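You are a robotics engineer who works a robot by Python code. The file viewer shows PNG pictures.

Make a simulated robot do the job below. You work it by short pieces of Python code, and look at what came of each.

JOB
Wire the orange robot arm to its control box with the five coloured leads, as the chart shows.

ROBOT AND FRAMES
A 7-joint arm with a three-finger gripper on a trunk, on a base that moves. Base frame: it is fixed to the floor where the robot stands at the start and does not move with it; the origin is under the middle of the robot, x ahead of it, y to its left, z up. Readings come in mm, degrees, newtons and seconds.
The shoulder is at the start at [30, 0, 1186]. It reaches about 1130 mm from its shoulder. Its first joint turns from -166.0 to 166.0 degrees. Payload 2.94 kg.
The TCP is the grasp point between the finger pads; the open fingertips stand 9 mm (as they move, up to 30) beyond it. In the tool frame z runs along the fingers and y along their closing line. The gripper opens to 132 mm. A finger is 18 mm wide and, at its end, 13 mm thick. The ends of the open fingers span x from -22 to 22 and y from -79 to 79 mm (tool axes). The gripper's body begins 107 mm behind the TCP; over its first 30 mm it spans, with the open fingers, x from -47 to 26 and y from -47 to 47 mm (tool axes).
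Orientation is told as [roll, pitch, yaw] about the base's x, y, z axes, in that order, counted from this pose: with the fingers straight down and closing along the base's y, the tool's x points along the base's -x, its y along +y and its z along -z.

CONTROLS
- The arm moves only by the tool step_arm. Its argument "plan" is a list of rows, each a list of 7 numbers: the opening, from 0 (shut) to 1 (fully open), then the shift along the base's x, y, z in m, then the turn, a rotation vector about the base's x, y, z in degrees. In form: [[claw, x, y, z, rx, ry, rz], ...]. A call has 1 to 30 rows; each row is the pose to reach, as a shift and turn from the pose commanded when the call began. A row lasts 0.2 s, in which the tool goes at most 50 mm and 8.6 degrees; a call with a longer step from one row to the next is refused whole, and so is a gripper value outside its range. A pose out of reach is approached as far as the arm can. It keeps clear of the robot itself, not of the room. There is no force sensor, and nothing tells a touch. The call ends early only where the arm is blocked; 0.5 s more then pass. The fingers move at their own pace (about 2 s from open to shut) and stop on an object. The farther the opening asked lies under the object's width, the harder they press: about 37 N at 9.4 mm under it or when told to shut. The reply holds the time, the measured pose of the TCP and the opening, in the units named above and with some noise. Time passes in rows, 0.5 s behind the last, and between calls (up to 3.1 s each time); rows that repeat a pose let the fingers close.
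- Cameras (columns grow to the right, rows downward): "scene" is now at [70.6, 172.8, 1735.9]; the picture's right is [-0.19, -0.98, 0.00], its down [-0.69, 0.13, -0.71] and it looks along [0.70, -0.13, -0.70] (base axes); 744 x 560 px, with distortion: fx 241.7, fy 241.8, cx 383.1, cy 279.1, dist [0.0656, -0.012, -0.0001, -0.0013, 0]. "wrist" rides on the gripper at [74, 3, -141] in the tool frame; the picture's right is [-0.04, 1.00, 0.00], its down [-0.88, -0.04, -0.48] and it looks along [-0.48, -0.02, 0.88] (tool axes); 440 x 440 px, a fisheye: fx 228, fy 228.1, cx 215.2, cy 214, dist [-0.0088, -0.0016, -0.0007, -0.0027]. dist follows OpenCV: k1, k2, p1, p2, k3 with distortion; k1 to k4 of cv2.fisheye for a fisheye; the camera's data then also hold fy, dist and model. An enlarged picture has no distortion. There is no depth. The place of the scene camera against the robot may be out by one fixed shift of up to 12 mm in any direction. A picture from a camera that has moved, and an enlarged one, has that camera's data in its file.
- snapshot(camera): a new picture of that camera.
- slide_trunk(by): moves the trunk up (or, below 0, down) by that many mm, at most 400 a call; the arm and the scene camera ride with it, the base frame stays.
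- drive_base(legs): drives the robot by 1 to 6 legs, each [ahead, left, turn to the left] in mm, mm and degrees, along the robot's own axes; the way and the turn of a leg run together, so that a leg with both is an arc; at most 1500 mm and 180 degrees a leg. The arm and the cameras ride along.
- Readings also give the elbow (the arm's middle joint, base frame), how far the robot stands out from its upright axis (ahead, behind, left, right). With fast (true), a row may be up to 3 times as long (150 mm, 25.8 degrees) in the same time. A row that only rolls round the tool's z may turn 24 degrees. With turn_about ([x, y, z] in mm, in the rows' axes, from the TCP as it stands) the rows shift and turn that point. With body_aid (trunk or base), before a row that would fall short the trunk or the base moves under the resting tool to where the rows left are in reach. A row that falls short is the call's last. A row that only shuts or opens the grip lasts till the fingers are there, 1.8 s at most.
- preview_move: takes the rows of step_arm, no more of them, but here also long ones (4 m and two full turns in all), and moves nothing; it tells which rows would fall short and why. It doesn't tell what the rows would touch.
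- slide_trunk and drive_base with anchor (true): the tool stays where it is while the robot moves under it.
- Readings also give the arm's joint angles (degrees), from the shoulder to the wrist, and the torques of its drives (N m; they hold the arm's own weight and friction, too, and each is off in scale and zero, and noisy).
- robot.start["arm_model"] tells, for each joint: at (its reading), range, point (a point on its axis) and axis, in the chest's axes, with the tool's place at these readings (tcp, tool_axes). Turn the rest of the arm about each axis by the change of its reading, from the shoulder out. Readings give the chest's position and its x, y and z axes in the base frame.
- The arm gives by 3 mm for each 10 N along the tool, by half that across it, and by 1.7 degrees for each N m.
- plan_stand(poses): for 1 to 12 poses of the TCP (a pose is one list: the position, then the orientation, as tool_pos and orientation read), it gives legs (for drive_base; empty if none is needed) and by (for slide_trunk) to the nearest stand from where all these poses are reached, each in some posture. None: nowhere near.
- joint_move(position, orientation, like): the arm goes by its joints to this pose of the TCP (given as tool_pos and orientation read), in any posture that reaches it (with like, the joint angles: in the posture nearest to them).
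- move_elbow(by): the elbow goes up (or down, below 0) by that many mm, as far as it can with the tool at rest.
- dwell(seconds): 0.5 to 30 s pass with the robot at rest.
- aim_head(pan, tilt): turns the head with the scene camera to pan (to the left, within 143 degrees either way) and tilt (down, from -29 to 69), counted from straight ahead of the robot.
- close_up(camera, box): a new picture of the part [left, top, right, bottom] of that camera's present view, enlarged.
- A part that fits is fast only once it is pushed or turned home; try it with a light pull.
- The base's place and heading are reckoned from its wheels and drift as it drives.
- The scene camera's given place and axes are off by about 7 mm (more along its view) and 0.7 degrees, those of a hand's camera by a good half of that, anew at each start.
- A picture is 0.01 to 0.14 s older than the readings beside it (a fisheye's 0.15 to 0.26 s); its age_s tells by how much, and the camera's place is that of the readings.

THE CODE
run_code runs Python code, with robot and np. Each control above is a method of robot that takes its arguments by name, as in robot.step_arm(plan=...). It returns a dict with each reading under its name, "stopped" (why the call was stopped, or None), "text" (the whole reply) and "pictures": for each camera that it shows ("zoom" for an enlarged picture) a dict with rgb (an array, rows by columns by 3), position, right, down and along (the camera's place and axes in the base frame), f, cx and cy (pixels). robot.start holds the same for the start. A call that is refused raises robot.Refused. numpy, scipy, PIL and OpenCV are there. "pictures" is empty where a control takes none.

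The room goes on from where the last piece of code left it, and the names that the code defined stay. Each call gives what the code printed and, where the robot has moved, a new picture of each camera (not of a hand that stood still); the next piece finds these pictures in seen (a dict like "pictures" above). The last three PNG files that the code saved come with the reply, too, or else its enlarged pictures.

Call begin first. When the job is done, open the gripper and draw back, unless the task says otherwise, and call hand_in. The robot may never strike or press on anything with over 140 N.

Request:
begin()

```text
The code runs in /workdir/runs/start0.
time_s: 0.0
tool_pos: [490.1, -88.8, 1120.6]
orientation: [0.0, 0.1, 0.0]
finger_gap: 132.1
joint angles: [11.2, -1.4, 21.2, 107.1, 0.0, 53.0, -11.2]
joint torques: [1.24, -20.93, -20.49, -9.02, -0.06, -0.15, -0.08]
elbow: [138.4, -21.6, 1606.1]
trunk travel left (down, up): [-250.0, 290.0]
robot x, y, heading: [-2.5, 2.2, -0.0]
stands out: [548.0, 270.0, 274.0, 270.0]
chest position: [4.2, 0.8, 1184.4]
chest axes: [[1.0, 0.0, -0.0034], [0.0, 1.0, -0.0004], [0.0034, 0.0004, 1.0]]
head pan, tilt: [-10.7, 44.3]
at 0 s; pictures: scene, wrist
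```

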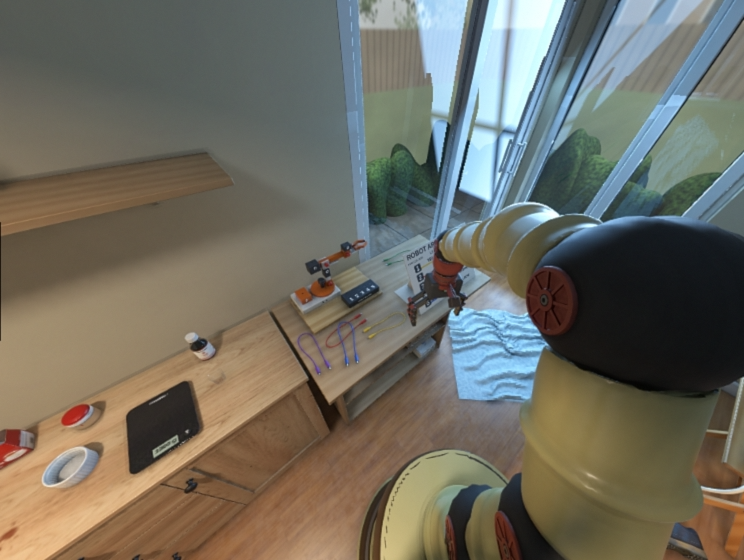

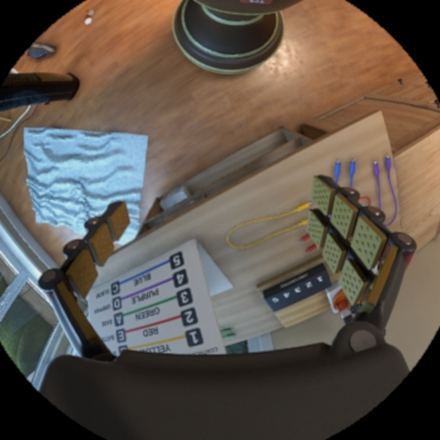

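```python
from PIL import Image
import json
print(robot.start.keys())
print(robot.start['arm_model'])
for k,v in robot.start['pictures'].items():
    print(k,{a:b for a,b in v.items() if a!='rgb'})
r=robot.close_up(camera='scene',box=[280,220,480,380])
Image.fromarray(r['pictures']['zoom']['rgb']).save('z1.png')
print(r['text'])
print({a:b for a,b in r['pictures']['zoom'].items() if a!='rgb'})
r=robot.close_up(camera='wrist',box=[80,220,240,380])
Image.fromarray(np.rot90(r['pictures']['zoom']['rgb'],2)).save('z2.png')
```

```text
dict_keys(['stopped', 'text', 'time_s', 'tool_pos', 'orientation', 'finger_gap', 'joint angles', 'joint torques', 'elbow', 'trunk travel left (down, up)', 'robot x, y, heading', 'stands out', 'chest position', 'chest axes', 'head pan, tilt', 'pictures', 'arm_model'])
{'at': [11.15, -1.44, 21.23, 107.06, 0.03, 53.02, -11.17], 'range': [[-164.0, 164.0], [-84.0, 118.0], [-26.0, 95.0], [2.0, 147.0], [-164.0, 164.0], [-115.0, 115.0], [-172.0, 172.0]], 'point': [[26.6, -0.4, -176.8], [25.9, -0.4, 1.2], [19.7, 0.6, 224.7], [131.6, -21.7, 421.4], [260.0, -47.0, 375.8], [480.9, -90.4, 208.2], [481.3, -90.3, 138.2]], 'axis': [[0.0034, 0.0004, -1.0], [0.1934, 0.9811, 0.001], [0.1934, 0.9811, 0.001], [0.1934, 0.9811, 0.001], [0.7871, -0.1545, -0.5972], [0.1937, 0.9811, 0.0014], [0.0057, 0.0003, -1.0]], 'slides': [False, False, False, False, False, False, False], 'tcp': [482.4, -90.3, -59.8], 'tool_axes': [[-1.0, -0.0001, -0.0057], [-0.0001, 1.0, 0.0003], [0.0057, 0.0003, -1.0]]}
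scene {'position': array([  70.6,  172.8, 1735.9]), 'right': array([-0.1851, -0.9827,  0.001 ]), 'down': array([-0.6887,  0.129 , -0.7134]), 'along': array([ 0.701 , -0.1328, -0.7007]), 'f': 241.7, 'cx': 383.1, 'cy': 279.1, 'fy': 241.8, 'dist': array([ 0.0656, -0.012 , -0.0001, -0.0013,  0.    ]), 'model': 'radial', 'age_s': 0.025}
wrist {'position': array([ 415.7,  -85.7, 1260.7]), 'right': array([ 0.0438,  0.9991, -0.002 ]), 'down': array([ 0.8786, -0.0376,  0.4761]), 'along': array([ 0.4755, -0.0225, -0.8795]), 'f': 228.0, 'cx': 215.2, 'cy': 214.0, 'fy': 228.1, 'dist': array([-0.0088, -0.0016, -0.0007, -0.0027]), 'model': 'fisheye', 'age_s': 0.225}
3.56 times; it has an f, cx and cy of its own
{'position': array([  70.6,  172.8, 1735.9]), 'right': array([-0.1851, -0.9827,  0.001 ]), 'down': array([-0.6887,  0.129 , -0.7134]), 'along': array([ 0.701 , -0.1328, -0.7007]), 'f': 860.0, 'cx': 382.0, 'cy': 209.3, 'age_s': 0.025}
at 0 s; pictures: z1.png, z2.png
```

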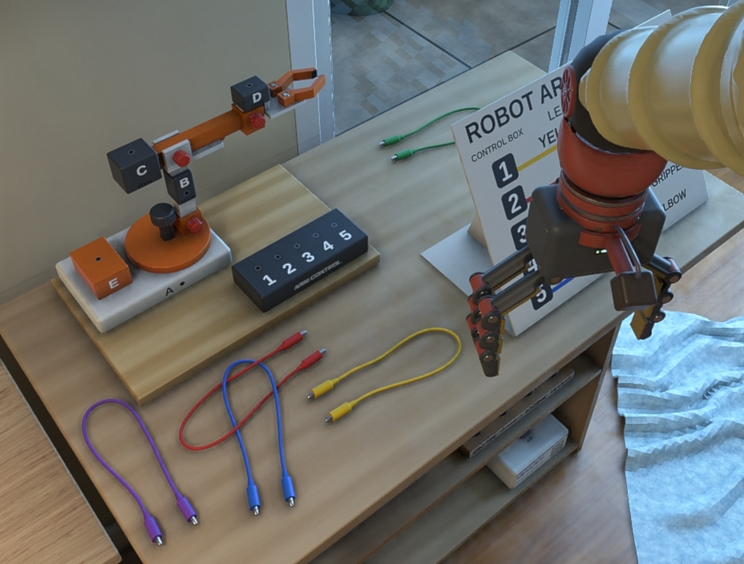

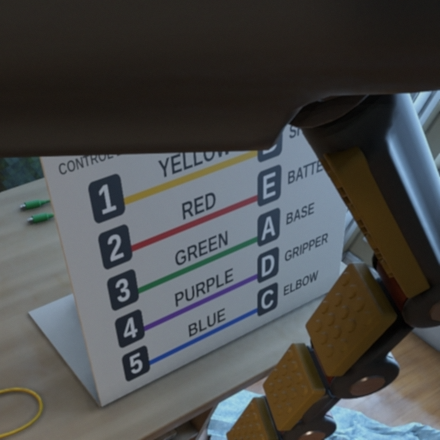

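```python
import cv2
from scipy.spatial.transform import Rotation as R
def save(p,name,rot=0,scale=1):
    im=Image.fromarray(np.rot90(p['rgb'],rot))
    if scale!=1: im=im.resize((int(im.width*scale),int(im.height*scale)),Image.LANCZOS)
    im.save(name)
def zoom(cam,box,name=None,rot=0,scale=1):
    r=robot.close_up(camera=cam,box=[int(b) for b in box])
    p=r['pictures']['zoom']
    if name: save(p,name,rot,scale)
    return p
z1=zoom('scene',[285,232,385,312],'z1.png')
z2=zoom('scene',[290,305,410,385],'z2.png')
z3=zoom('wrist',[240,220,380,340],'z3.png',2,1.5)
```

```text
at 0 s; pictures: z1.png, z2.png, z3.png
```

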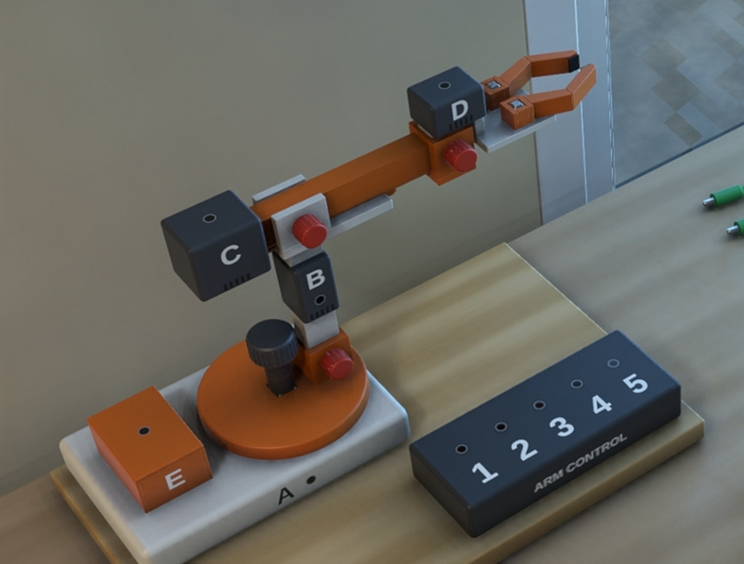

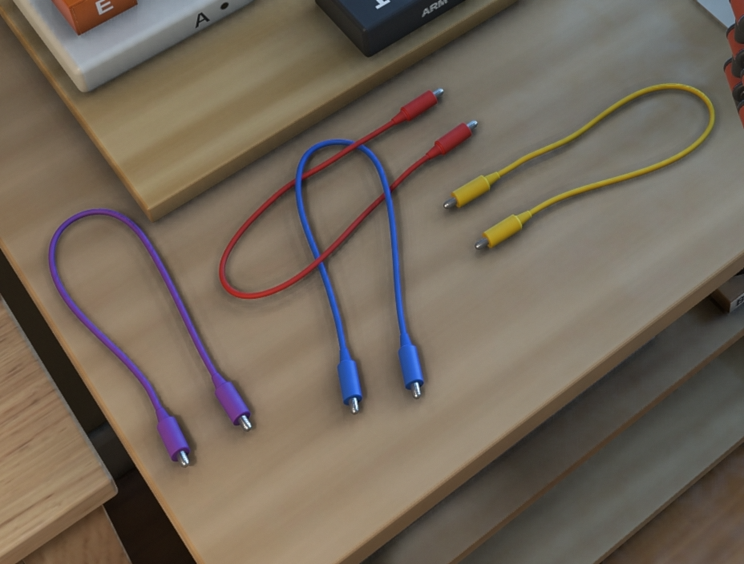

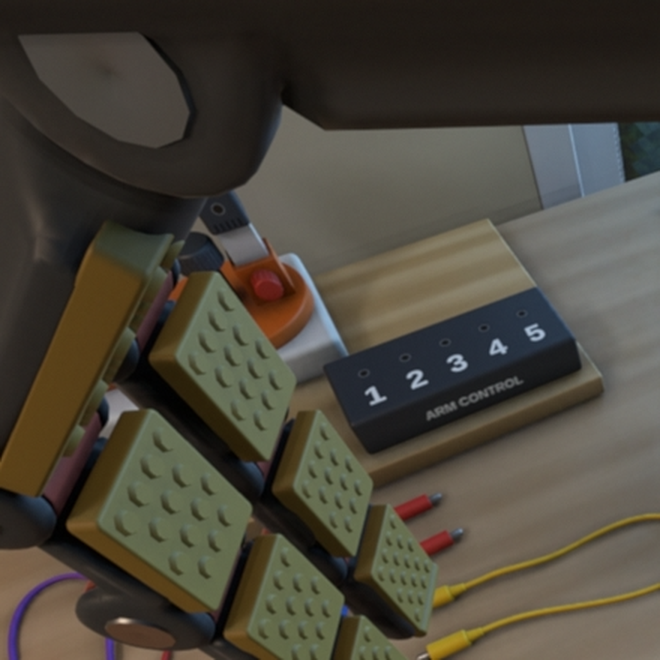

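```python
def ray(p,u,v):
    x=(u-p['cx'])/p['f']; y=(v-p['cy'])/p.get('fy',p['f'])
    m=p.get('model')
    if m=='fisheye':
        td=np.hypot(x,y); k=p['dist']; t=td
        for i in range(20):
            t=td/(1+k[0]*t**2+k[1]*t**4+k[2]*t**6+k[3]*t**8)
        d=np.array([x/td*np.sin(t),y/td*np.sin(t),np.cos(t)]) if td>1e-9 else np.array([0,0,1.])
    elif m=='radial':
        K=np.array([[p['f'],0,p['cx']],[0,p['fy'],p['cy']],[0,0,1]])
        q=cv2.undistortPoints(np.array([[[u,v]]],float),K,np.array(p['dist']))[0,0]
        d=np.array([q[0],q[1],1.])
    else: d=np.array([x,y,1.])
    w=d[0]*p['right']+d[1]*p['down']+d[2]*p['along']
    return np.array(p['position'],float),w/np.linalg.norm(w)
def proj(p,X):
    X=np.array(X,float)-p['position']
    d=np.array([X@p['right'],X@p['down'],X@p['along']])
    m=p.get('model')
    if m=='fisheye':
        r=np.hypot(d[0],d[1]); t=np.arctan2(r,d[2]);k=p['dist']
        td=t*(1+k[0]*t**2+k[1]*t**4+k[2]*t**6+k[3]*t**8)
        x,y=d[0]/r*td,d[1]/r*td
    elif m=='radial':
        x,y=d[0]/d[2],d[1]/d[2];k=p['dist'];r2=x*x+y*y
        s=1+k[0]*r2+k[1]*r2**2+k[4]*r2**3
        x,y=x*s+2*k[2]*x*y+k[3]*(r2+2*x*x),y*s+k[2]*(r2+2*y*y)+2*k[3]*x*y
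    else: x,y=d[0]/d[2],d[1]/d[2]
    return np.array([p['cx']+p['f']*x,p['cy']+p.get('fy',p['f'])*y])
def tri(rays):
    A=np.zeros((3,3));b=np.zeros(3)
    for o,d in rays:
        M=np.eye(3)-np.outer(d,d);A+=M;b+=M@o
    X=np.linalg.solve(A,b)
    return X,[round(float(np.linalg.norm(np.cross(X-o,d))),2) for o,d in rays]
def onz(p,u,v,z):
    o,d=ray(p,u,v);return o+d*(z-o[2])/d[2]
np.set_printoptions(precision=2,suppress=True)
def un(u,v,s=1.5,N=440): return (N-1-((u+.5)/s-.5),N-1-((v+.5)/s-.5))
for n,a,b in [('1',(461,449),(364,373)),('5',(613,363),(521,313)),('B',(319,299),(218,209)),('corner',(505,243),(488,219))]:
    print(n,tri([ray(z1,*a),ray(z3,*un(*b))]))
for n,a,b in [('red1',(441,92),(441,497)),('red2',(475,124),(464,533))]:
    print(n,tri([ray(z2,*a),ray(z3,*un(*b))]))
```

```text
1 (array([873.43, 193.83, 853.3 ]), [1.09, 1.09])
5 (array([943.21,  77.15, 848.85]), [3.08, 3.08])
B (array([945.46, 274.04, 943.94]), [2.15, 2.15])
corner (array([1128.43,  138.83,  816.16]), [4.62, 4.62])
red1 (array([794.9 , 141.66, 794.16]), [0.75, 0.75])
red2 (array([761.81, 119.71, 790.02]), [1.74, 1.74])
at 0 s; pictures: none, as the robot has not moved
```

```python
z0=zoom('scene',[280,220,480,380])
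S=robot.start['pictures']['scene']
zt=785
for n,uv in dict(fe1=(303,563),fe2=(620,317),fe3=(743,222),back_r=(514,52),back_l=(0,307),left=(120,545),pur1=(160,543),pur2=(195,523),purloop=(105,401),bl1=(256,513),bl2=(292,505),blloop=(245,361),redloop=(185,440),y1=(309,398),y2=(327,421),yloop=(460,340),g1=(380,144),g2=(393,158),chartL=(420,255),chartF=(515,337),chartR=(705,200),boardF=(140,405),boardR=(380,262)).items():
    print(n,onz(z0,*uv,zt))
print(onz(S,345,421,0),onz(S,330,432,0))
print(robot.start['text'])
```

```text
fe1 [486.42 182.87 785.  ]
fe2 [ 749.1  -295.09  785.  ]
fe3 [ 890.82 -554.14  785.  ]
back_r [1402.65 -339.68  785.  ]
back_l [927.64 559.82 785.  ]
left [544.9  383.41 785.  ]
pur1 [538.91 339.03 785.  ]
pur2 [555.41 299.37 785.  ]
purloop [741.84 407.72 785.  ]
bl1 [554.56 229.42 785.  ]
bl2 [556.62 187.27 785.  ]
blloop [771.1  226.29 785.  ]
redloop [665.94 308.05 785.  ]
y1 [697.94 149.42 785.  ]
y2 [660.11 131.35 785.  ]
yloop [751.77 -65.   785.  ]
g1 [1179.15  -33.56  785.  ]
g2 [1139.37  -48.35  785.  ]
chartL [915.49 -45.26 785.  ]
chartF [ 742.8  -140.39  785.  ]
chartR [ 947.8  -518.16  785.  ]
boardF [727.46 363.44 785.  ]
boardR [912.68  16.18 785.  ]
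[592.64 317.26   0.  ] [551.72 411.08   0.  ]
time_s: 0.0
tool_pos: [490.1, -88.8, 1120.6]
orientation: [0.0, 0.1, 0.0]
finger_gap: 132.1
joint angles: [11.2, -1.4, 21.2, 107.1, 0.0, 53.0, -11.2]
joint torques: [1.24, -20.93, -20.49, -9.02, -0.06, -0.15, -0.08]
elbow: [138.4, -21.6, 1606.1]
trunk travel left (down, up): [-250.0, 290.0]
robot x, y, heading: [-2.5, 2.2, -0.0]
stands out: [548.0, 270.0, 274.0, 270.0]
chest position: [4.2, 0.8, 1184.4]
chest axes: [[1.0, 0.0, -0.0034], [0.0, 1.0, -0.0004], [0.0034, 0.0004, 1.0]]
head pan, tilt: [-10.7, 44.3]
at 0 s; pictures: 007_zoom.png
```

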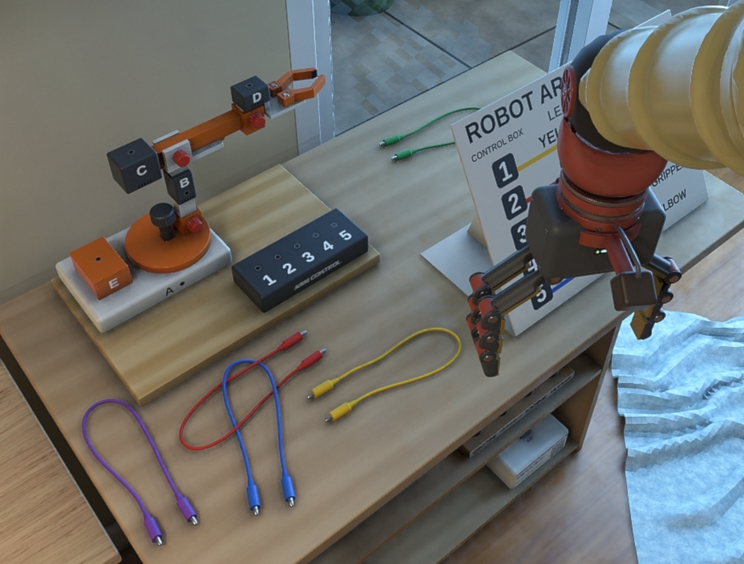

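```python
th=np.radians(28.8)
U=np.array([np.cos(th),np.sin(th),0]);V=np.array([-np.sin(th),np.cos(th),0]);Z=np.array([0,0,1.])
MT=np.stack([U,V,Z],1)
def toT(X): return np.array(X)@MT
def frT(X): return MT@np.array(X,float)
for n,uv,z in [('cloth',(458,400),0),('cloth2',(530,402),0),('cloth3',(448,312),0),('leg',(347,422),0),('sb',(330,432),0),('sbtop',(308,380),850),('shelf',(233,185),1400)]:
    print(n,toT(onz(S,*uv,z)))
r=robot.step_arm(plan=[[0.11,0,0,0,0,0,0]]*2)
print(r['text'])
w=zoom('wrist',[140,140,300,300],'z1.png',0,1.5)
s=zoom('scene',[400,260,480,340],'z2.png')
```

```text
cloth [ 296.14 -660.88    0.  ]
cloth2 [   -4.53 -1021.99     0.  ]
cloth3 [  814.05 -1189.8      0.  ]
leg [659.42 -14.17   0.  ]
sb [681.51  94.44   0.  ]
sbtop [610.61  85.34 850.  ]
shelf [1028.52   -5.1  1400.  ]
time_s: 2.7
tool_pos: [488.5, -89.7, 1122.5]
orientation: [-0.3, 0.0, 0.0]
finger_gap: 14.7
joint angles: [11.1, -1.7, 21.2, 107.2, -0.3, 53.0, -10.9]
joint torques: [1.66, -20.65, -20.81, -8.75, -0.15, -0.07, -0.09]
elbow: [133.9, -21.9, 1604.1]
joints allow a turn about the tool's z of: [180.0, -160.0]
trunk travel left (down, up): [-250.0, 290.0]
robot x, y, heading: [-2.5, 2.2, -0.0]
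stands out: [546.0, 270.0, 274.0, 270.0]
chest position: [4.1, 0.8, 1184.3]
chest axes: [[1.0, 0.0, -0.0034], [0.0, 1.0, -0.0004], [0.0034, 0.0004, 1.0]]
head pan, tilt: [-10.7, 44.3]
at 3 s; pictures: scene, wrist, z1.png, z2.png
```

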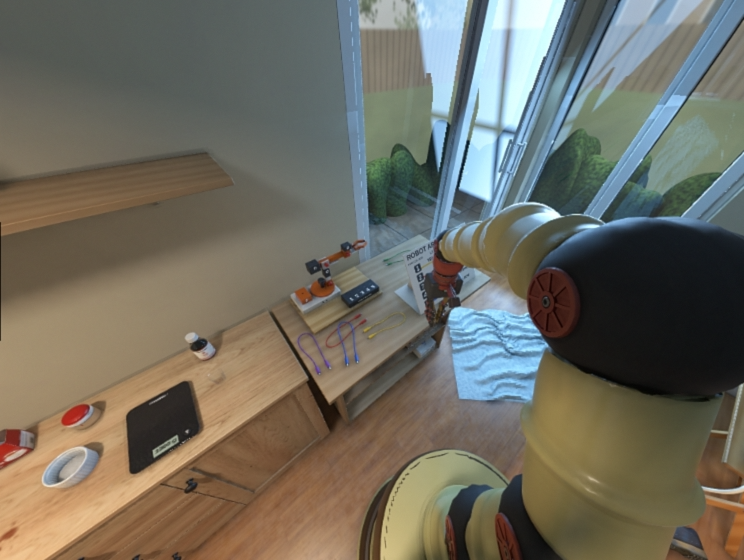

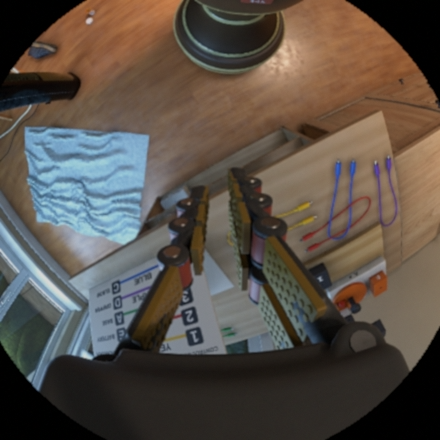

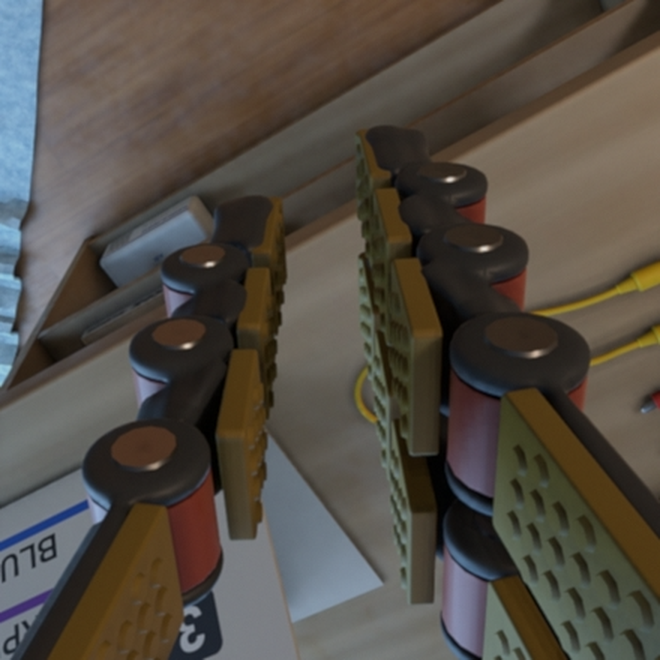

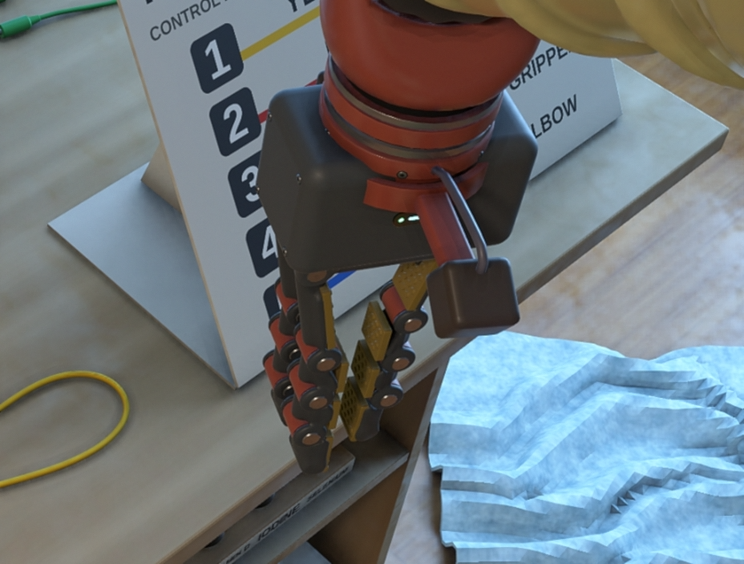

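```python
R0=np.diag([-1.,1,-1])
def ori2R(o): return R.from_euler('xyz',o,degrees=True).as_matrix()@R0
def R2ori(M): return R.from_matrix(M@R0.T).as_euler('xyz',degrees=True)
last=r
Rt=ori2R(r['orientation']);Pt=np.array(r['tool_pos'])
def tool_ray(p,u,v,Pt,Rt):
    o,d=ray(p,u,v);return Rt.T@(o-Pt),Rt.T@d
print('cam',Rt.T@(w['position']-Pt),Rt.T@w['right'],Rt.T@w['down'],Rt.T@w['along'],w['f'])
def sc(u,v,s): return ((u+.5)/s-.5,(v+.5)/s-.5)
for n,uv,x in [('R tip',(360,130),22),('R pad end',(371,178),22),('L tip',(283,199),9),('L pad end',(277,250),9),('R joint3',(443,174),24),('R joint2',(477,238),24),('R joint1',(521,337),24),('L j3',(202,256),11),('L j2',(179,334),11),('L j1',(143,447),11),('R back',(425,133),22),('L back',(218,205),9)]:
    o,d=tool_ray(w,*sc(*uv,1.5),Pt,Rt);print(n,o+d*(x-o[0])/d[0])
AM=robot.start['arm_model']
def fk(q):
    Rm=np.eye(3);t=np.zeros(3);pts=[]
    for i in range(7):
        a=np.array(AM['axis'][i]);p=np.array(AM['point'][i])
        pts.append(Rm@p+t)
        Ri=R.from_rotvec(a/np.linalg.norm(a)*np.radians(q[i]-AM['at'][i])).as_matrix()
        t=t+Rm@(p-Ri@p);Rm=Rm@Ri
    return Rm@np.array(AM['tcp'])+t,Rm@np.array(AM['tool_axes']).T,np.array(pts)
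print(fk(r['joint angles']))
```

```text
cam [  73.7     2.77 -140.12] [-0.04  1.    0.  ] [-0.88 -0.04 -0.48] [-0.47 -0.02  0.88] 568.3
R tip [22.   11.09 28.83]
R pad end [22.   11.5   0.63]
L tip [ 9.   -5.21 25.62]
L pad end [ 9.   -5.64  0.51]
R joint3 [24.   23.24 -4.28]
R joint2 [ 24.    24.34 -30.64]
R joint1 [ 24.    24.53 -57.86]
L j3 [ 11.   -18.47  -5.14]
L j2 [ 11.   -18.9  -31.99]
L j1 [ 11.   -19.66 -58.59]
R back [22.   23.81 25.06]
L back [  9.   -18.54  23.7 ]
(array([481.6 , -90.99, -58.32]), array([[-1.  ,  0.  ,  0.01],
       [ 0.  ,  1.  , -0.  ],
       [-0.01, -0.  , -1.  ]]), array([[  26.6 ,   -0.4 , -176.8 ],
       [  25.9 ,   -0.4 ,    1.2 ],
       [  18.7 ,    0.79,  224.67],
       [ 129.64,  -21.22,  421.94],
       [ 258.18,  -46.43,  376.69],
       [ 479.55,  -89.72,  209.68],
       [ 480.09,  -89.98,  139.68]]))
at 3 s; pictures: none, as the robot has not moved
```

```python
r=robot.step_arm(plan=[[0.11,0,0,0.04,0,0,0],[0.11,0,0,0.08,0,0,0]])
r=robot.drive_base(legs=[[0,0,28.8],[130,-230,0]])
print(r['text'])
r=robot.aim_head(pan=-10,tilt=50)
print(r['text'])
```

```text
time_s: 7.5
tool_pos: [696.2, 25.1, 1203.5]
orientation: [0.2, 0.0, 29.6]
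finger_gap: 14.7
joint angles: [11.4, -4.0, 16.6, 103.7, 0.2, 63.7, -11.4]
joint torques: [1.07, -19.86, -20.25, -9.55, -0.03, -0.23, -0.14]
elbow: [323.5, -100.8, 1619.0]
trunk travel left (down, up): [-250.0, 290.0]
robot x, y, heading: [228.9, -138.6, 29.8]
stands out: [542.0, 288.0, 274.0, 270.0]
chest position: [229.6, -135.9, 1185.8]
chest axes: [[0.8683, 0.4961, -0.0032], [-0.4961, 0.8683, -0.0003], [0.0026, 0.0019, 1.0]]
head pan, tilt: [-10.7, 44.3]
time_s: 8.6
tool_pos: [696.3, 25.5, 1203.3]
orientation: [0.2, 0.0, 29.6]
finger_gap: 14.7
joint angles: [11.4, -4.0, 16.6, 103.6, 0.1, 63.6, -11.4]
joint torques: [0.74, -19.79, -20.21, -9.84, -0.09, -0.15, -0.12]
elbow: [323.5, -100.8, 1619.0]
trunk travel left (down, up): [-250.0, 290.0]
robot x, y, heading: [228.8, -138.5, 29.8]
stands out: [542.0, 288.0, 274.0, 270.0]
chest position: [229.5, -135.7, 1185.8]
chest axes: [[0.8682, 0.4962, -0.0033], [-0.4962, 0.8682, -0.0004], [0.0026, 0.0019, 1.0]]
head pan, tilt: [-10.0, 49.9]
at 9 s; pictures: scene, wrist
```

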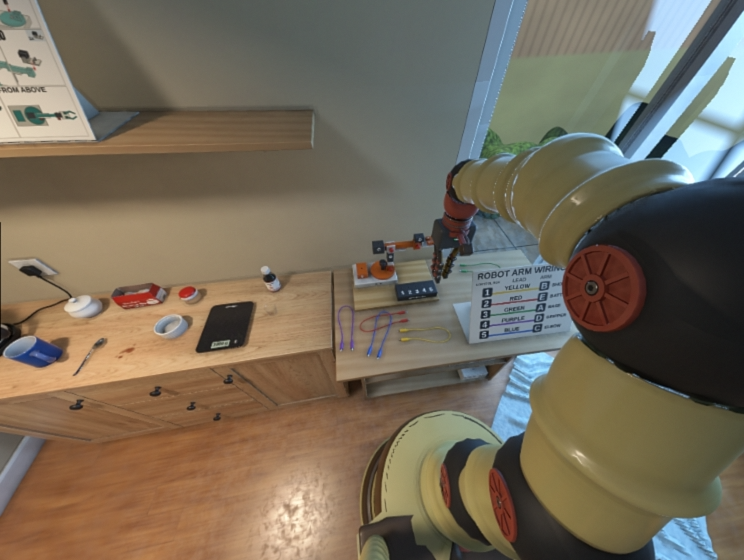

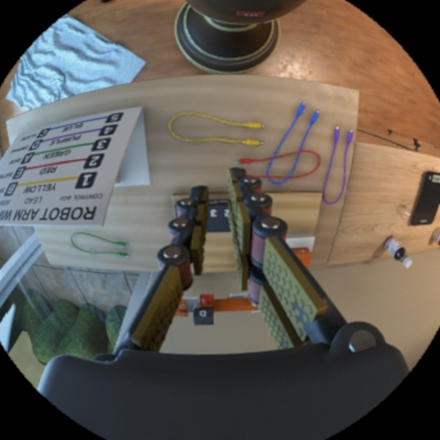

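```python
zoom('scene',[455,255,585,350],'z1.png')
zoom('scene',[0,0,200,150],'z2.png')
zs=zoom('scene',[330,225,470,365],'z3.png',0,1.6)
```

```text
at 9 s; pictures: z1.png, z2.png, z3.png
```

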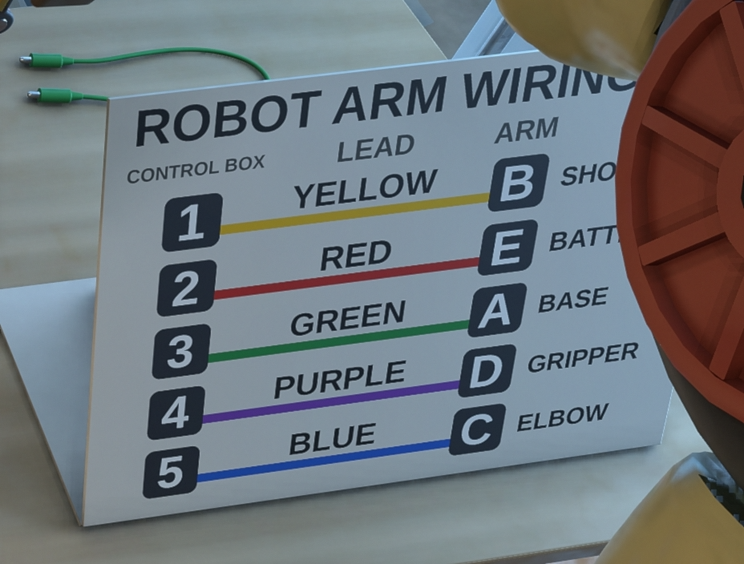

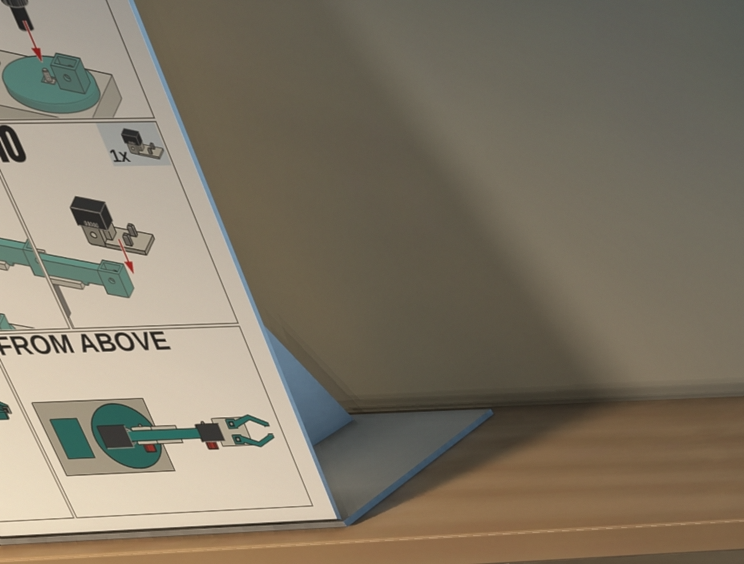

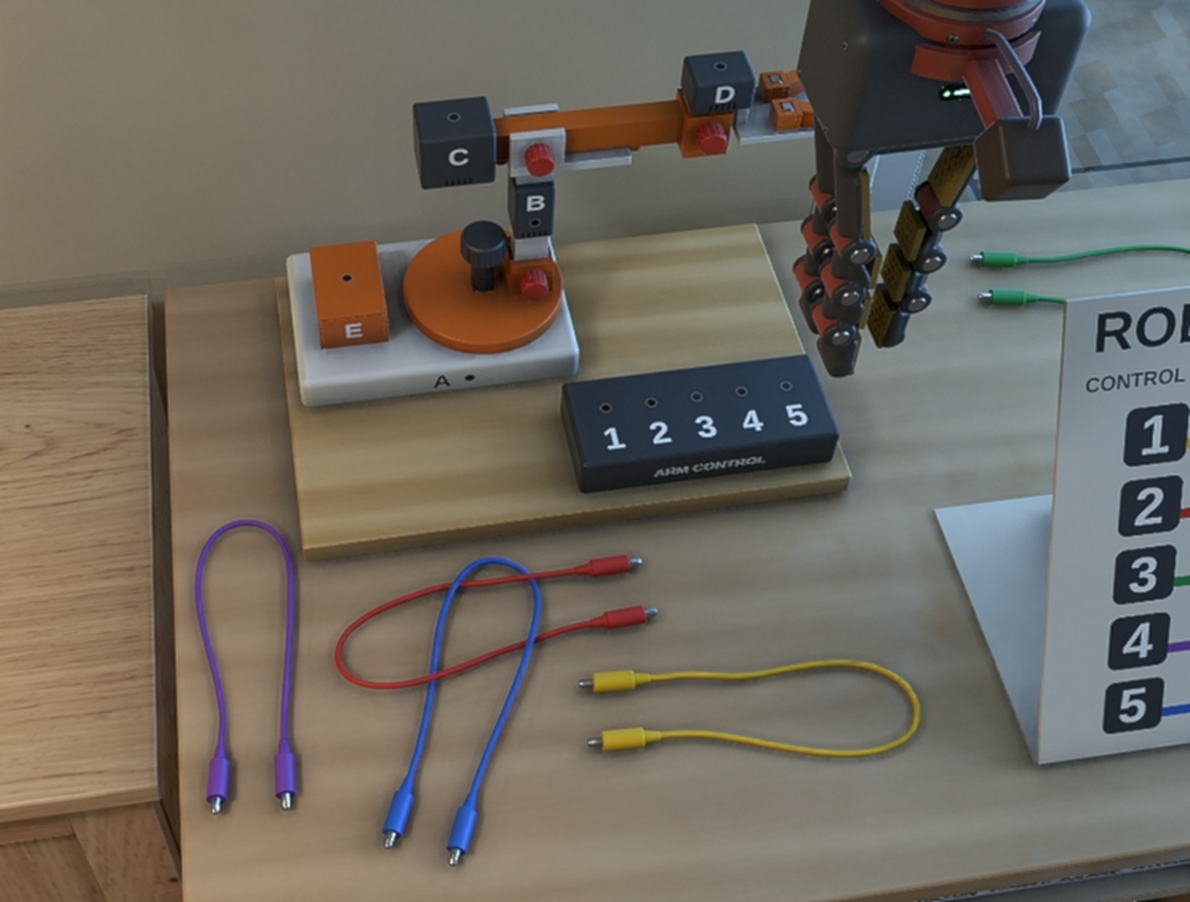

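```python
from scipy.optimize import least_squares
state={'r':r,'g':0.11}
def upd(r):
    state['r']=r
    if r.get('stopped'): print('STOPPED:',r['stopped'])
    return r
def cur():
    r=state['r'];return np.array(r['tool_pos'],float),ori2R(r['orientation'])
def Rvert(yaw,tilt=0):
    # yaw: direction (deg, from U to V) of tool -x (plug tip); tilt: pitch up of the fingers toward that direction
    return R.from_euler('z',np.degrees(th)+yaw,degrees=True).as_matrix()@R.from_euler('y',-tilt,degrees=True).as_matrix()@R0
def rows_for(way,g=None,v=30,w=7):
    P0,Rc=cur();Pp,Rp=P0,Rc;rows=[]
    g=state['g'] if g is None else g
    for P,Rm in way:
        P=Pp if P is None else np.array(P,float);Rm=Rp if Rm is None else Rm
        rv=R.from_matrix(Rm@Rp.T).as_rotvec()
        n=max(1,int(np.ceil(max(np.linalg.norm(P-Pp)/v,np.degrees(np.linalg.norm(rv))/w))))
        for i in range(1,n+1):
            s=i/n
            rows.append((Pp+(P-Pp)*s,R.from_rotvec(rv*s).as_matrix()@Rp))
        Pp,Rp=P,Rm
    return rows,g
def enc(rows,g,P0,Rc):
    return [[float(g)]+[float(x) for x in (P-P0)/1000]+[float(x) for x in R.from_matrix(Rm@Rc.T).as_rotvec(degrees=True)] for P,Rm in rows]
def go(way,g=None,v=30,w=7,hold=0,quiet=False,**kw):
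    rows,g=rows_for(way,g,v,w);rows+= [rows[-1]]*hold
    P0,Rc=cur();state['g']=g
    while rows:
        ch,rows=rows[:30],rows[30:]
        r=upd(robot.step_arm(plan=enc(ch,g,P0,Rc),**kw))
        P0,Rc=ch[-1]
        if r.get('stopped') or np.linalg.norm(np.array(r['tool_pos'])-P0)>12:
            print(r['text']);raise Exception('short')
    if not quiet: show()
    return r
def show():
    r=state['r'];P,Rm=cur()
    print('T',toT(P),'x',toT(Rm[:,0]).round(3).tolist(),'z',toT(Rm[:,2]).round(3).tolist(),'gap',r['finger_gap'],'q',r['joint angles'])
def prev(way):
    P0,Rc=cur();rows,g=rows_for(way,None,200,40)
    print(robot.preview_move(plan=enc(rows,g,P0,Rc))['text'])
def rel(d=(0,0,0),g=None,v=10,hold=0,quiet=False):
    P,Rm=cur();return go([(P+frT(d),Rm)],g,v,hold=hold,quiet=quiet)
def grip(mm,n=2):
    state['g']=mm/132.
    return upd(robot.step_arm(plan=[[state['g'],0,0,0,0,0,0]]*n))
def snap(cam):
    return robot.snapshot(camera=cam)['pictures'][cam]
upd(robot.slide_trunk(by=-170,anchor=True));show()
go([(frT([720,-230,1020]),Rvert(0,10))],g=1.0)
print(state['r']['text'])
prev([(frT([835,-250,880]),Rvert(0,90))])
```

```text
T [ 622.62 -313.42 1203.9 ] x [-1.0, -0.014, 0.0] z [-0.0, 0.003, -1.0] gap 14.7 q [11.4, -3.8, 9.3, 88.3, 0.1, 86.1, -11.4]
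T [ 716.75 -227.31 1018.8 ] x [-0.985, -0.003, -0.17] z [0.17, -0.001, -0.985] gap 131.6 q [0.7, 0.1, 20.5, 96.3, -0.1, 53.1, 0.1]
time_s: 14.4
tool_pos: [737.6, 146.1, 1018.8]
orientation: [-0.1, -9.8, 29.0]
finger_gap: 131.6
joint angles: [0.7, 0.1, 20.5, 96.3, -0.1, 53.1, 0.1]
joint torques: [0.72, -23.11, -22.13, -10.09, 0.02, -0.46, -0.09]
elbow: [353.8, -68.0, 1439.8]
joints allow a turn about the tool's z of: [170.0, -170.0]
trunk travel left (down, up): [-80.0, 460.0]
robot x, y, heading: [228.8, -138.5, 29.8]
stands out: [612.0, 288.0, 275.0, 270.0]
chest position: [229.4, -136.5, 1017.1]
chest axes: [[0.8682, 0.4962, -0.0038], [-0.4962, 0.8682, -0.0008], [0.0029, 0.0026, 1.0]]
head pan, tilt: [-10.0, 49.9]
every row is in reach
at 14 s; pictures: scene, wrist
```

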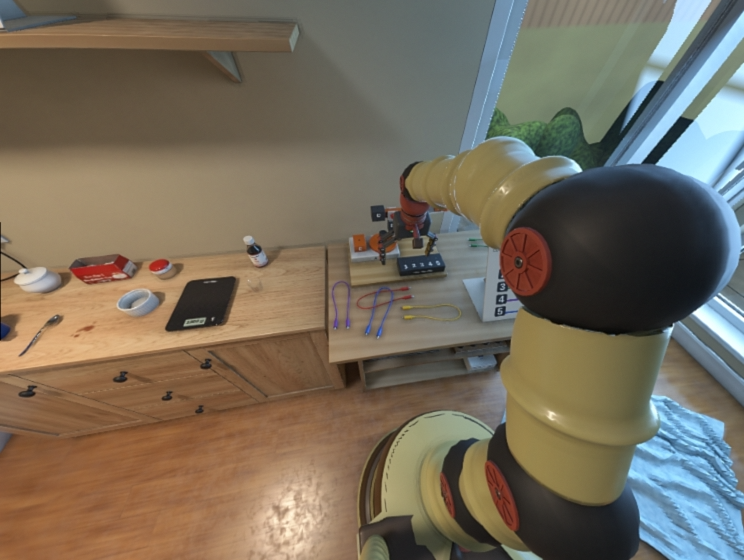

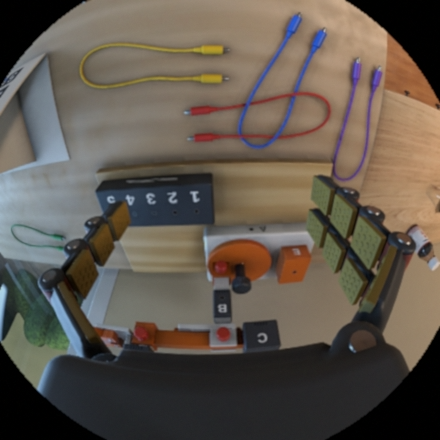

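```python
from PIL import ImageDraw
def zoom_at(cam,X=None,uv=None,base=None,k=6):
    base=base or snap(cam)
    H,W=base['rgb'].shape[:2]
    if uv is None: uv=proj(base,X)
    w_,h_=int(np.ceil(W/k)),int(np.ceil(H/k))
    l=int(np.clip(round(uv[0]-w_/2),0,W-w_));t=int(np.clip(round(uv[1]-h_/2),0,H-h_))
    return zoom(cam,[l,t,l+w_,t+h_])
def sheet(ims,name,cols=4,size=None):
    ims=[Image.fromarray(i) if isinstance(i,np.ndarray) else i for i in ims]
    if size: ims=[i.resize((size,int(size*i.height/i.width)),Image.LANCZOS) for i in ims]
    w_=max(i.width for i in ims);h_=max(i.height for i in ims)
    rows=(len(ims)+cols-1)//cols
    o=Image.new('RGB',(w_*min(cols,len(ims)),h_*rows))
    for n,i in enumerate(ims): o.paste(i,((n%cols)*w_,(n//cols)*h_))
    o.save(name)
wb=snap('wrist')
zz=[zoom_at('wrist',uv=uv,base=wb) for uv in [(180,212),(140,212),(255,228),(293,262),(222,300),(210,55)]]
for p in zz: print(p['f'],p['cx'],p['cy'],p['along'],p['position'])
sheet([p['rgb'] for p in zz],'z1.png',3)
```

```text
1295.9 429.3 232.1 [ 0.55  0.28 -0.79] [ 651.5  103.3 1144.1]
1176.1 639.1 231.7 [ 0.55  0.28 -0.79] [ 651.5  103.3 1144.1]
1274.2 -15.6 136.1 [ 0.55  0.28 -0.79] [ 651.5  103.3 1144.1]
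1090.4 -197.6 -43.0 [ 0.55  0.28 -0.79] [ 651.5  103.3 1144.1]
1125.7 181.2 -246.2 [ 0.55  0.28 -0.79] [ 651.5  103.3 1144.1]
726.9 243.7 872.2 [ 0.55  0.28 -0.79] [ 651.5  103.3 1144.1]
at 14 s; pictures: z1.png
```

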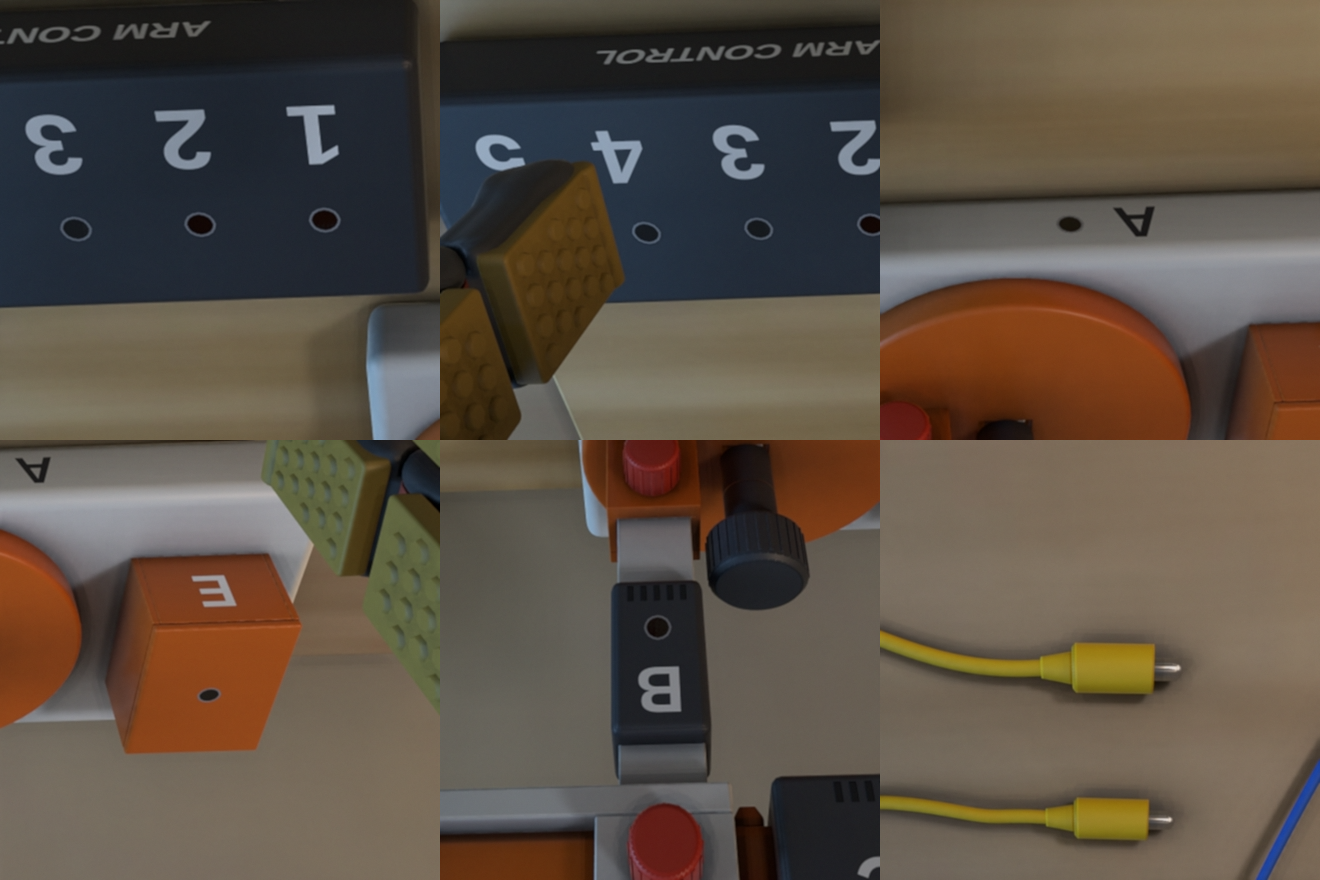

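```python
def projN(p,X):
    X=X-p['position'];d=np.stack([X@p['right'],X@p['down'],X@p['along']],-1)
    return np.stack([p['cx']+p['f']*d[...,0]/d[...,2],p['cy']+p['f']*d[...,1]/d[...,2]],-1)
def rect(p,X,e1,e2,half=20,res=0.15):
    a=np.arange(-half,half+1e-6,res);A,B=np.meshgrid(a,a)
    uv=projN(p,X+A[...,None]*e1+B[...,None]*e2).astype(np.float32)
    return cv2.remap(p['rgb'],uv[...,0],uv[...,1],cv2.INTER_CUBIC,borderMode=cv2.BORDER_REPLICATE),a
def find_sock(p,X,n,half=20,res=0.15):
    e1=-V;e2=np.cross(e1,n);e2/=np.linalg.norm(e2)
    im,a=rect(p,X,e1,e2,half,res)
    g=np.log(im.astype(np.float32).mean(2)+12)
    k=np.arange(-5,5.01,res);KA,KB=np.meshgrid(k,k)
    ang=np.arctan2(KB,KA);rr=np.hypot(KA,KB)
    sc_=[]
    for s in range(8):
        m=(np.cos(ang-s*np.pi/4)>0.8)
        i_=np.exp(-((rr-2.75)/0.35)**2)*m;o_=np.exp(-((rr-3.7)/0.3)**2)*m
        sc_.append(cv2.matchTemplate(g,(o_/o_.sum()-i_/i_.sum()).astype(np.float32),cv2.TM_CCORR))
    sc_=np.array(sc_);s=np.sort(sc_,0)[:4].mean(0)*0.7+sc_.mean(0)*0.3
    j,i=np.unravel_index(np.argmax(s),s.shape);off=(len(k)-1)/2
    ca,cb=a[0]+(i+off)*res,a[0]+(j+off)*res
    Xs=X+ca*e1+cb*e2;uv=projN(p,Xs)
    t,_=rect(p,Xs,e1,e2,8,0.15);t=np.clip(t.astype(float)*1.5,0,255).astype(np.uint8)
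    c=t.shape[0]//2;t[c,c-3:c+4]=(255,0,0);t[c-3:c+4,c]=(255,0,0)
    return uv,float(s.max()),t
NORM={k:Z for k in '12345CDE'};NORM['A']=-U;NORM['B']=-U
# first guesses from this wrist view and the previous head view
g0={'1':(0,(324,220),(605,407)),'2':(0,(200,224),(651,402)),'3':(0,(76,229),(696,396)),'4':(1,(206,233),(741,391)),'A':(2,(190,224),(470,377)),'E':(3,(208,255),(347,278)),'B':(4,(217,187),(534,222))}
SK={}
for k,(i,a,b) in g0.items():
    X,e=tri([ray(zz[i],*a),ray(zs,*sc(*b,1.6))]);SK[k]=X;print(k,toT(X),e)
SK['5']=SK['4']+(SK['4']-SK['1'])/3
for k,b in [('C',(453,117)),('D',(720,66))]:
    o,d=ray(zs,*sc(*b,1.6));SK[k]=o+d*((SK['E']-o)@U)/(d@U);print(k,toT(SK[k]))
for uv in [(193,228),(274,228),(301,228),(162,228),(230,204),(230,254),(285,219),(285,238),(90,223),(90,238)]:
    print(uv,toT(onz(zz[5],*uv,793)))
```

```text
1 [ 982.44 -283.38  673.28] [1.48, 1.48]
2 [1621.39 -544.32 -171.39] [5.9, 5.9]
3 [ 641.48 -231.31 1123.11] [3.82, 3.82]
4 [ 731.52 -292.88 1003.96] [2.85, 2.85]
A [ 927.92 -160.23  806.85] [0.02, 0.02]
E [974.81 -78.19 883.72] [2.3, 2.3]
B [ 958.25 -217.44  938.74] [7.14, 7.14]
C [ 974.81 -157.58 1025.19]
D [ 974.81 -337.75 1045.06]
(193, 228) [ 598.94 -238.98  793.  ]
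(274, 228) [ 600.07 -209.67  793.  ]
(301, 228) [ 600.44 -199.89  793.  ]
(162, 228) [ 598.51 -250.19  793.  ]
(230, 204) [ 593.04 -225.27  793.  ]
(230, 254) [ 606.62 -225.96  793.  ]
(285, 219) [ 597.79 -205.68  793.  ]
(285, 238) [ 602.96 -205.7   793.  ]
(90, 223) [ 596.16 -275.98  793.  ]
(90, 238) [ 600.22 -276.67  793.  ]
at 14 s; pictures: none, as the robot has not moved
```

```python
def onu(p,u,v,uu):
    o,d=ray(p,u,v);return o+d*(uu-o@U)/(d@U)
for k in '1234': SK[k]=onz(zz[g0[k][0]],*g0[k][1],850)
SK['5']=SK['4']+(SK['4']-SK['1'])/3
SK['A']=onz(zz[2],190,224,820);SK['E']=onz(zz[3],208,255,880);SK['B']=onu(zz[4],217,187,960)
OBS=[];VIEWS=[]
def observe(cam,keys='12345ABCDE',half=15):
    b=snap(cam);H,W=b['rgb'].shape[:2];tiles=[];vi=len(VIEWS)
    VIEWS.append(dict(cam=cam,r=state['r'],b=b))
    for k in keys:
        X=SK[k];d=X-b['position'];d/=np.linalg.norm(d);uv=proj(b,X)
        t=np.zeros((107,107,3),np.uint8)
        if -d@NORM[k]>0.25 and 20<uv[0]<W-20 and 20<uv[1]<H-20 and d@b['along']>0.6 and not(cam=='wrist' and uv[1]>340):
            p=zoom_at(cam,X,base=b);uv,s,t=find_sock(p,X,NORM[k],half)
            OBS.append(dict(k=k,vi=vi,p={a:c for a,c in p.items() if a!='rgb'},uv=uv,s=s,cam=cam))
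            im=Image.fromarray(t);ImageDraw.Draw(im).text((2,2),f'{vi}{k} {s:.2f}',fill=(255,255,0));t=np.array(im)
        tiles.append(t)
    return tiles
tiles=observe('wrist')
for P,Rm in [([760,-330,1000],Rvert(20,15)),([800,-130,1000],Rvert(-30,10)),([800,-250,1130],Rvert(0,15)),([780,-300,1000],Rvert(80,0)),([780,-230,1000],Rvert(-70,0))]:
    go([(frT(P),Rm)],hold=2);tiles+=observe('wrist')
go([(frT([650,-350,1050]),Rvert(0,0))],hold=2);tiles+=observe('wrist');tiles+=observe('scene',half=22)
sheet(tiles,'z1.png',10)
```

```text
T [ 759.69 -331.03 1000.3 ] x [-0.907, -0.33, -0.261] z [0.246, 0.086, -0.965] gap 131.6 q [14.2, 5.1, 21.7, 91.7, 10.8, 48.9, -39.4]
T [ 804.38 -133.3  1002.9 ] x [-0.853, 0.493, -0.17] z [0.149, -0.082, -0.985] gap 131.6 q [-10.2, 14.5, 18.2, 81.2, -7.4, 58.3, 44.6]
T [ 798.73 -247.16 1129.1 ] x [-0.965, -0.003, -0.264] z [0.264, 0.001, -0.965] gap 131.6 q [2.7, 7.4, 13.6, 80.7, 0.5, 62.8, -2.1]
T [ 778.67 -299.01  998.4 ] x [-0.174, -0.985, 0.003] z [0.001, -0.004, -1.0] gap 131.6 q [7.4, 15.8, 17.8, 79.9, -0.1, 66.2, -86.5]
T [ 781.07 -232.78  999.7 ] x [-0.339, 0.941, -0.005] z [-0.003, -0.007, -1.0] gap 131.6 q [1.0, 15.3, 18.2, 79.8, -0.4, 66.6, 70.3]
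T [ 649.23 -349.5  1048.4 ] x [-1.0, 0.005, 0.003] z [-0.003, 0.007, -1.0] gap 131.6 q [15.1, -1.9, 19.7, 95.0, 0.5, 67.1, -14.0]
at 33 s; pictures: scene, wrist, z1.png
```

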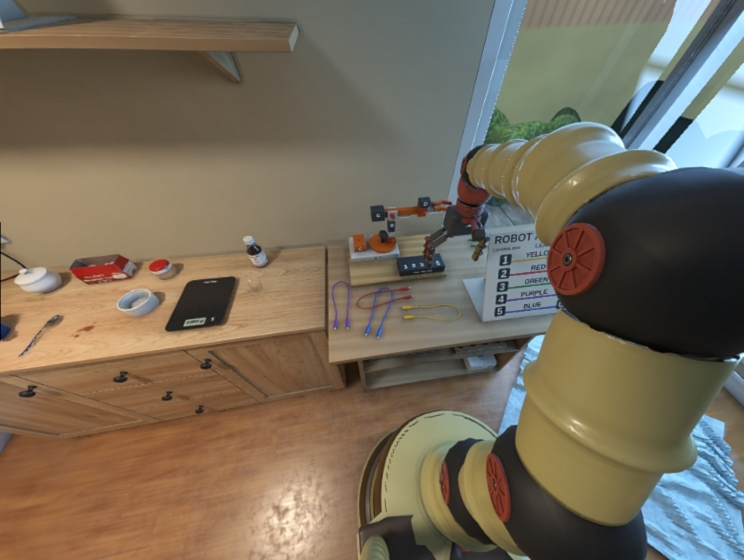

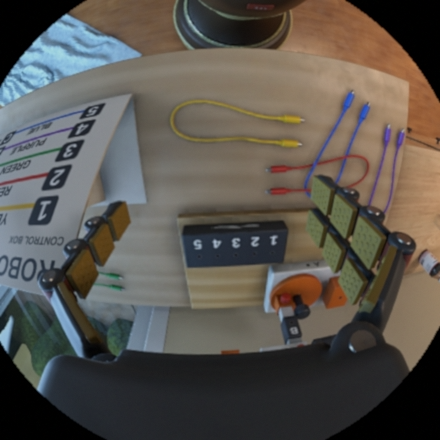

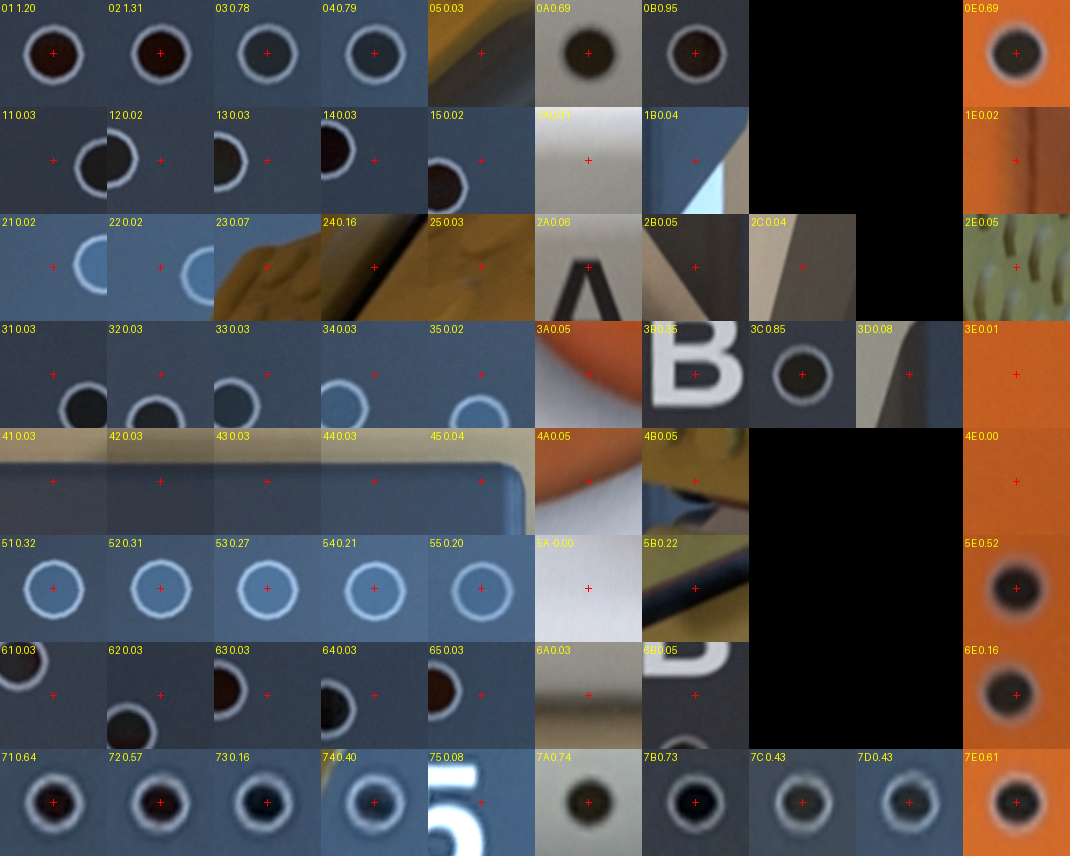

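```python
good=[o for o in OBS if (o['vi'] in(0,5,7) and o['s']>0.19 and not(o['vi']==5 and o['k']=='B')) or (o['vi']==3 and o['k']=='C')]
for k in '12345ABCDE':
    rs=[ray(o['p'],*o['uv']) for o in good if o['k']==k and (o['cam']=='wrist' or k in 'CD')]
    if len(rs)>1:
        X,e=tri(rs);print(k,toT(X),e)
ims=[]
for vi in range(7):
    b=VIEWS[vi]['b'];im=Image.fromarray(b['rgb']);d=ImageDraw.Draw(im)
    for k in SK:
        u_,v_=proj(b,SK[k]);d.ellipse([u_-2,v_-2,u_+2,v_+2],outline=(0,255,0))
    ims.append(im)
sheet(ims,'z1.png',4)
```

```text
1 [ 829.55 -258.71  871.64] [0.88, 0.88]
2 [ 829.16 -291.59  872.29] [0.89, 0.89]
3 [ 829.34 -325.06  871.93] [0.93, 0.93]
4 [ 829.34 -357.92  872.29] [0.95, 0.95]
C [ 977.56 -160.32 1024.83] [3.03, 3.03]
E [959.47 -86.7  897.39] [0.79, 0.79]
at 33 s; pictures: z1.png
```

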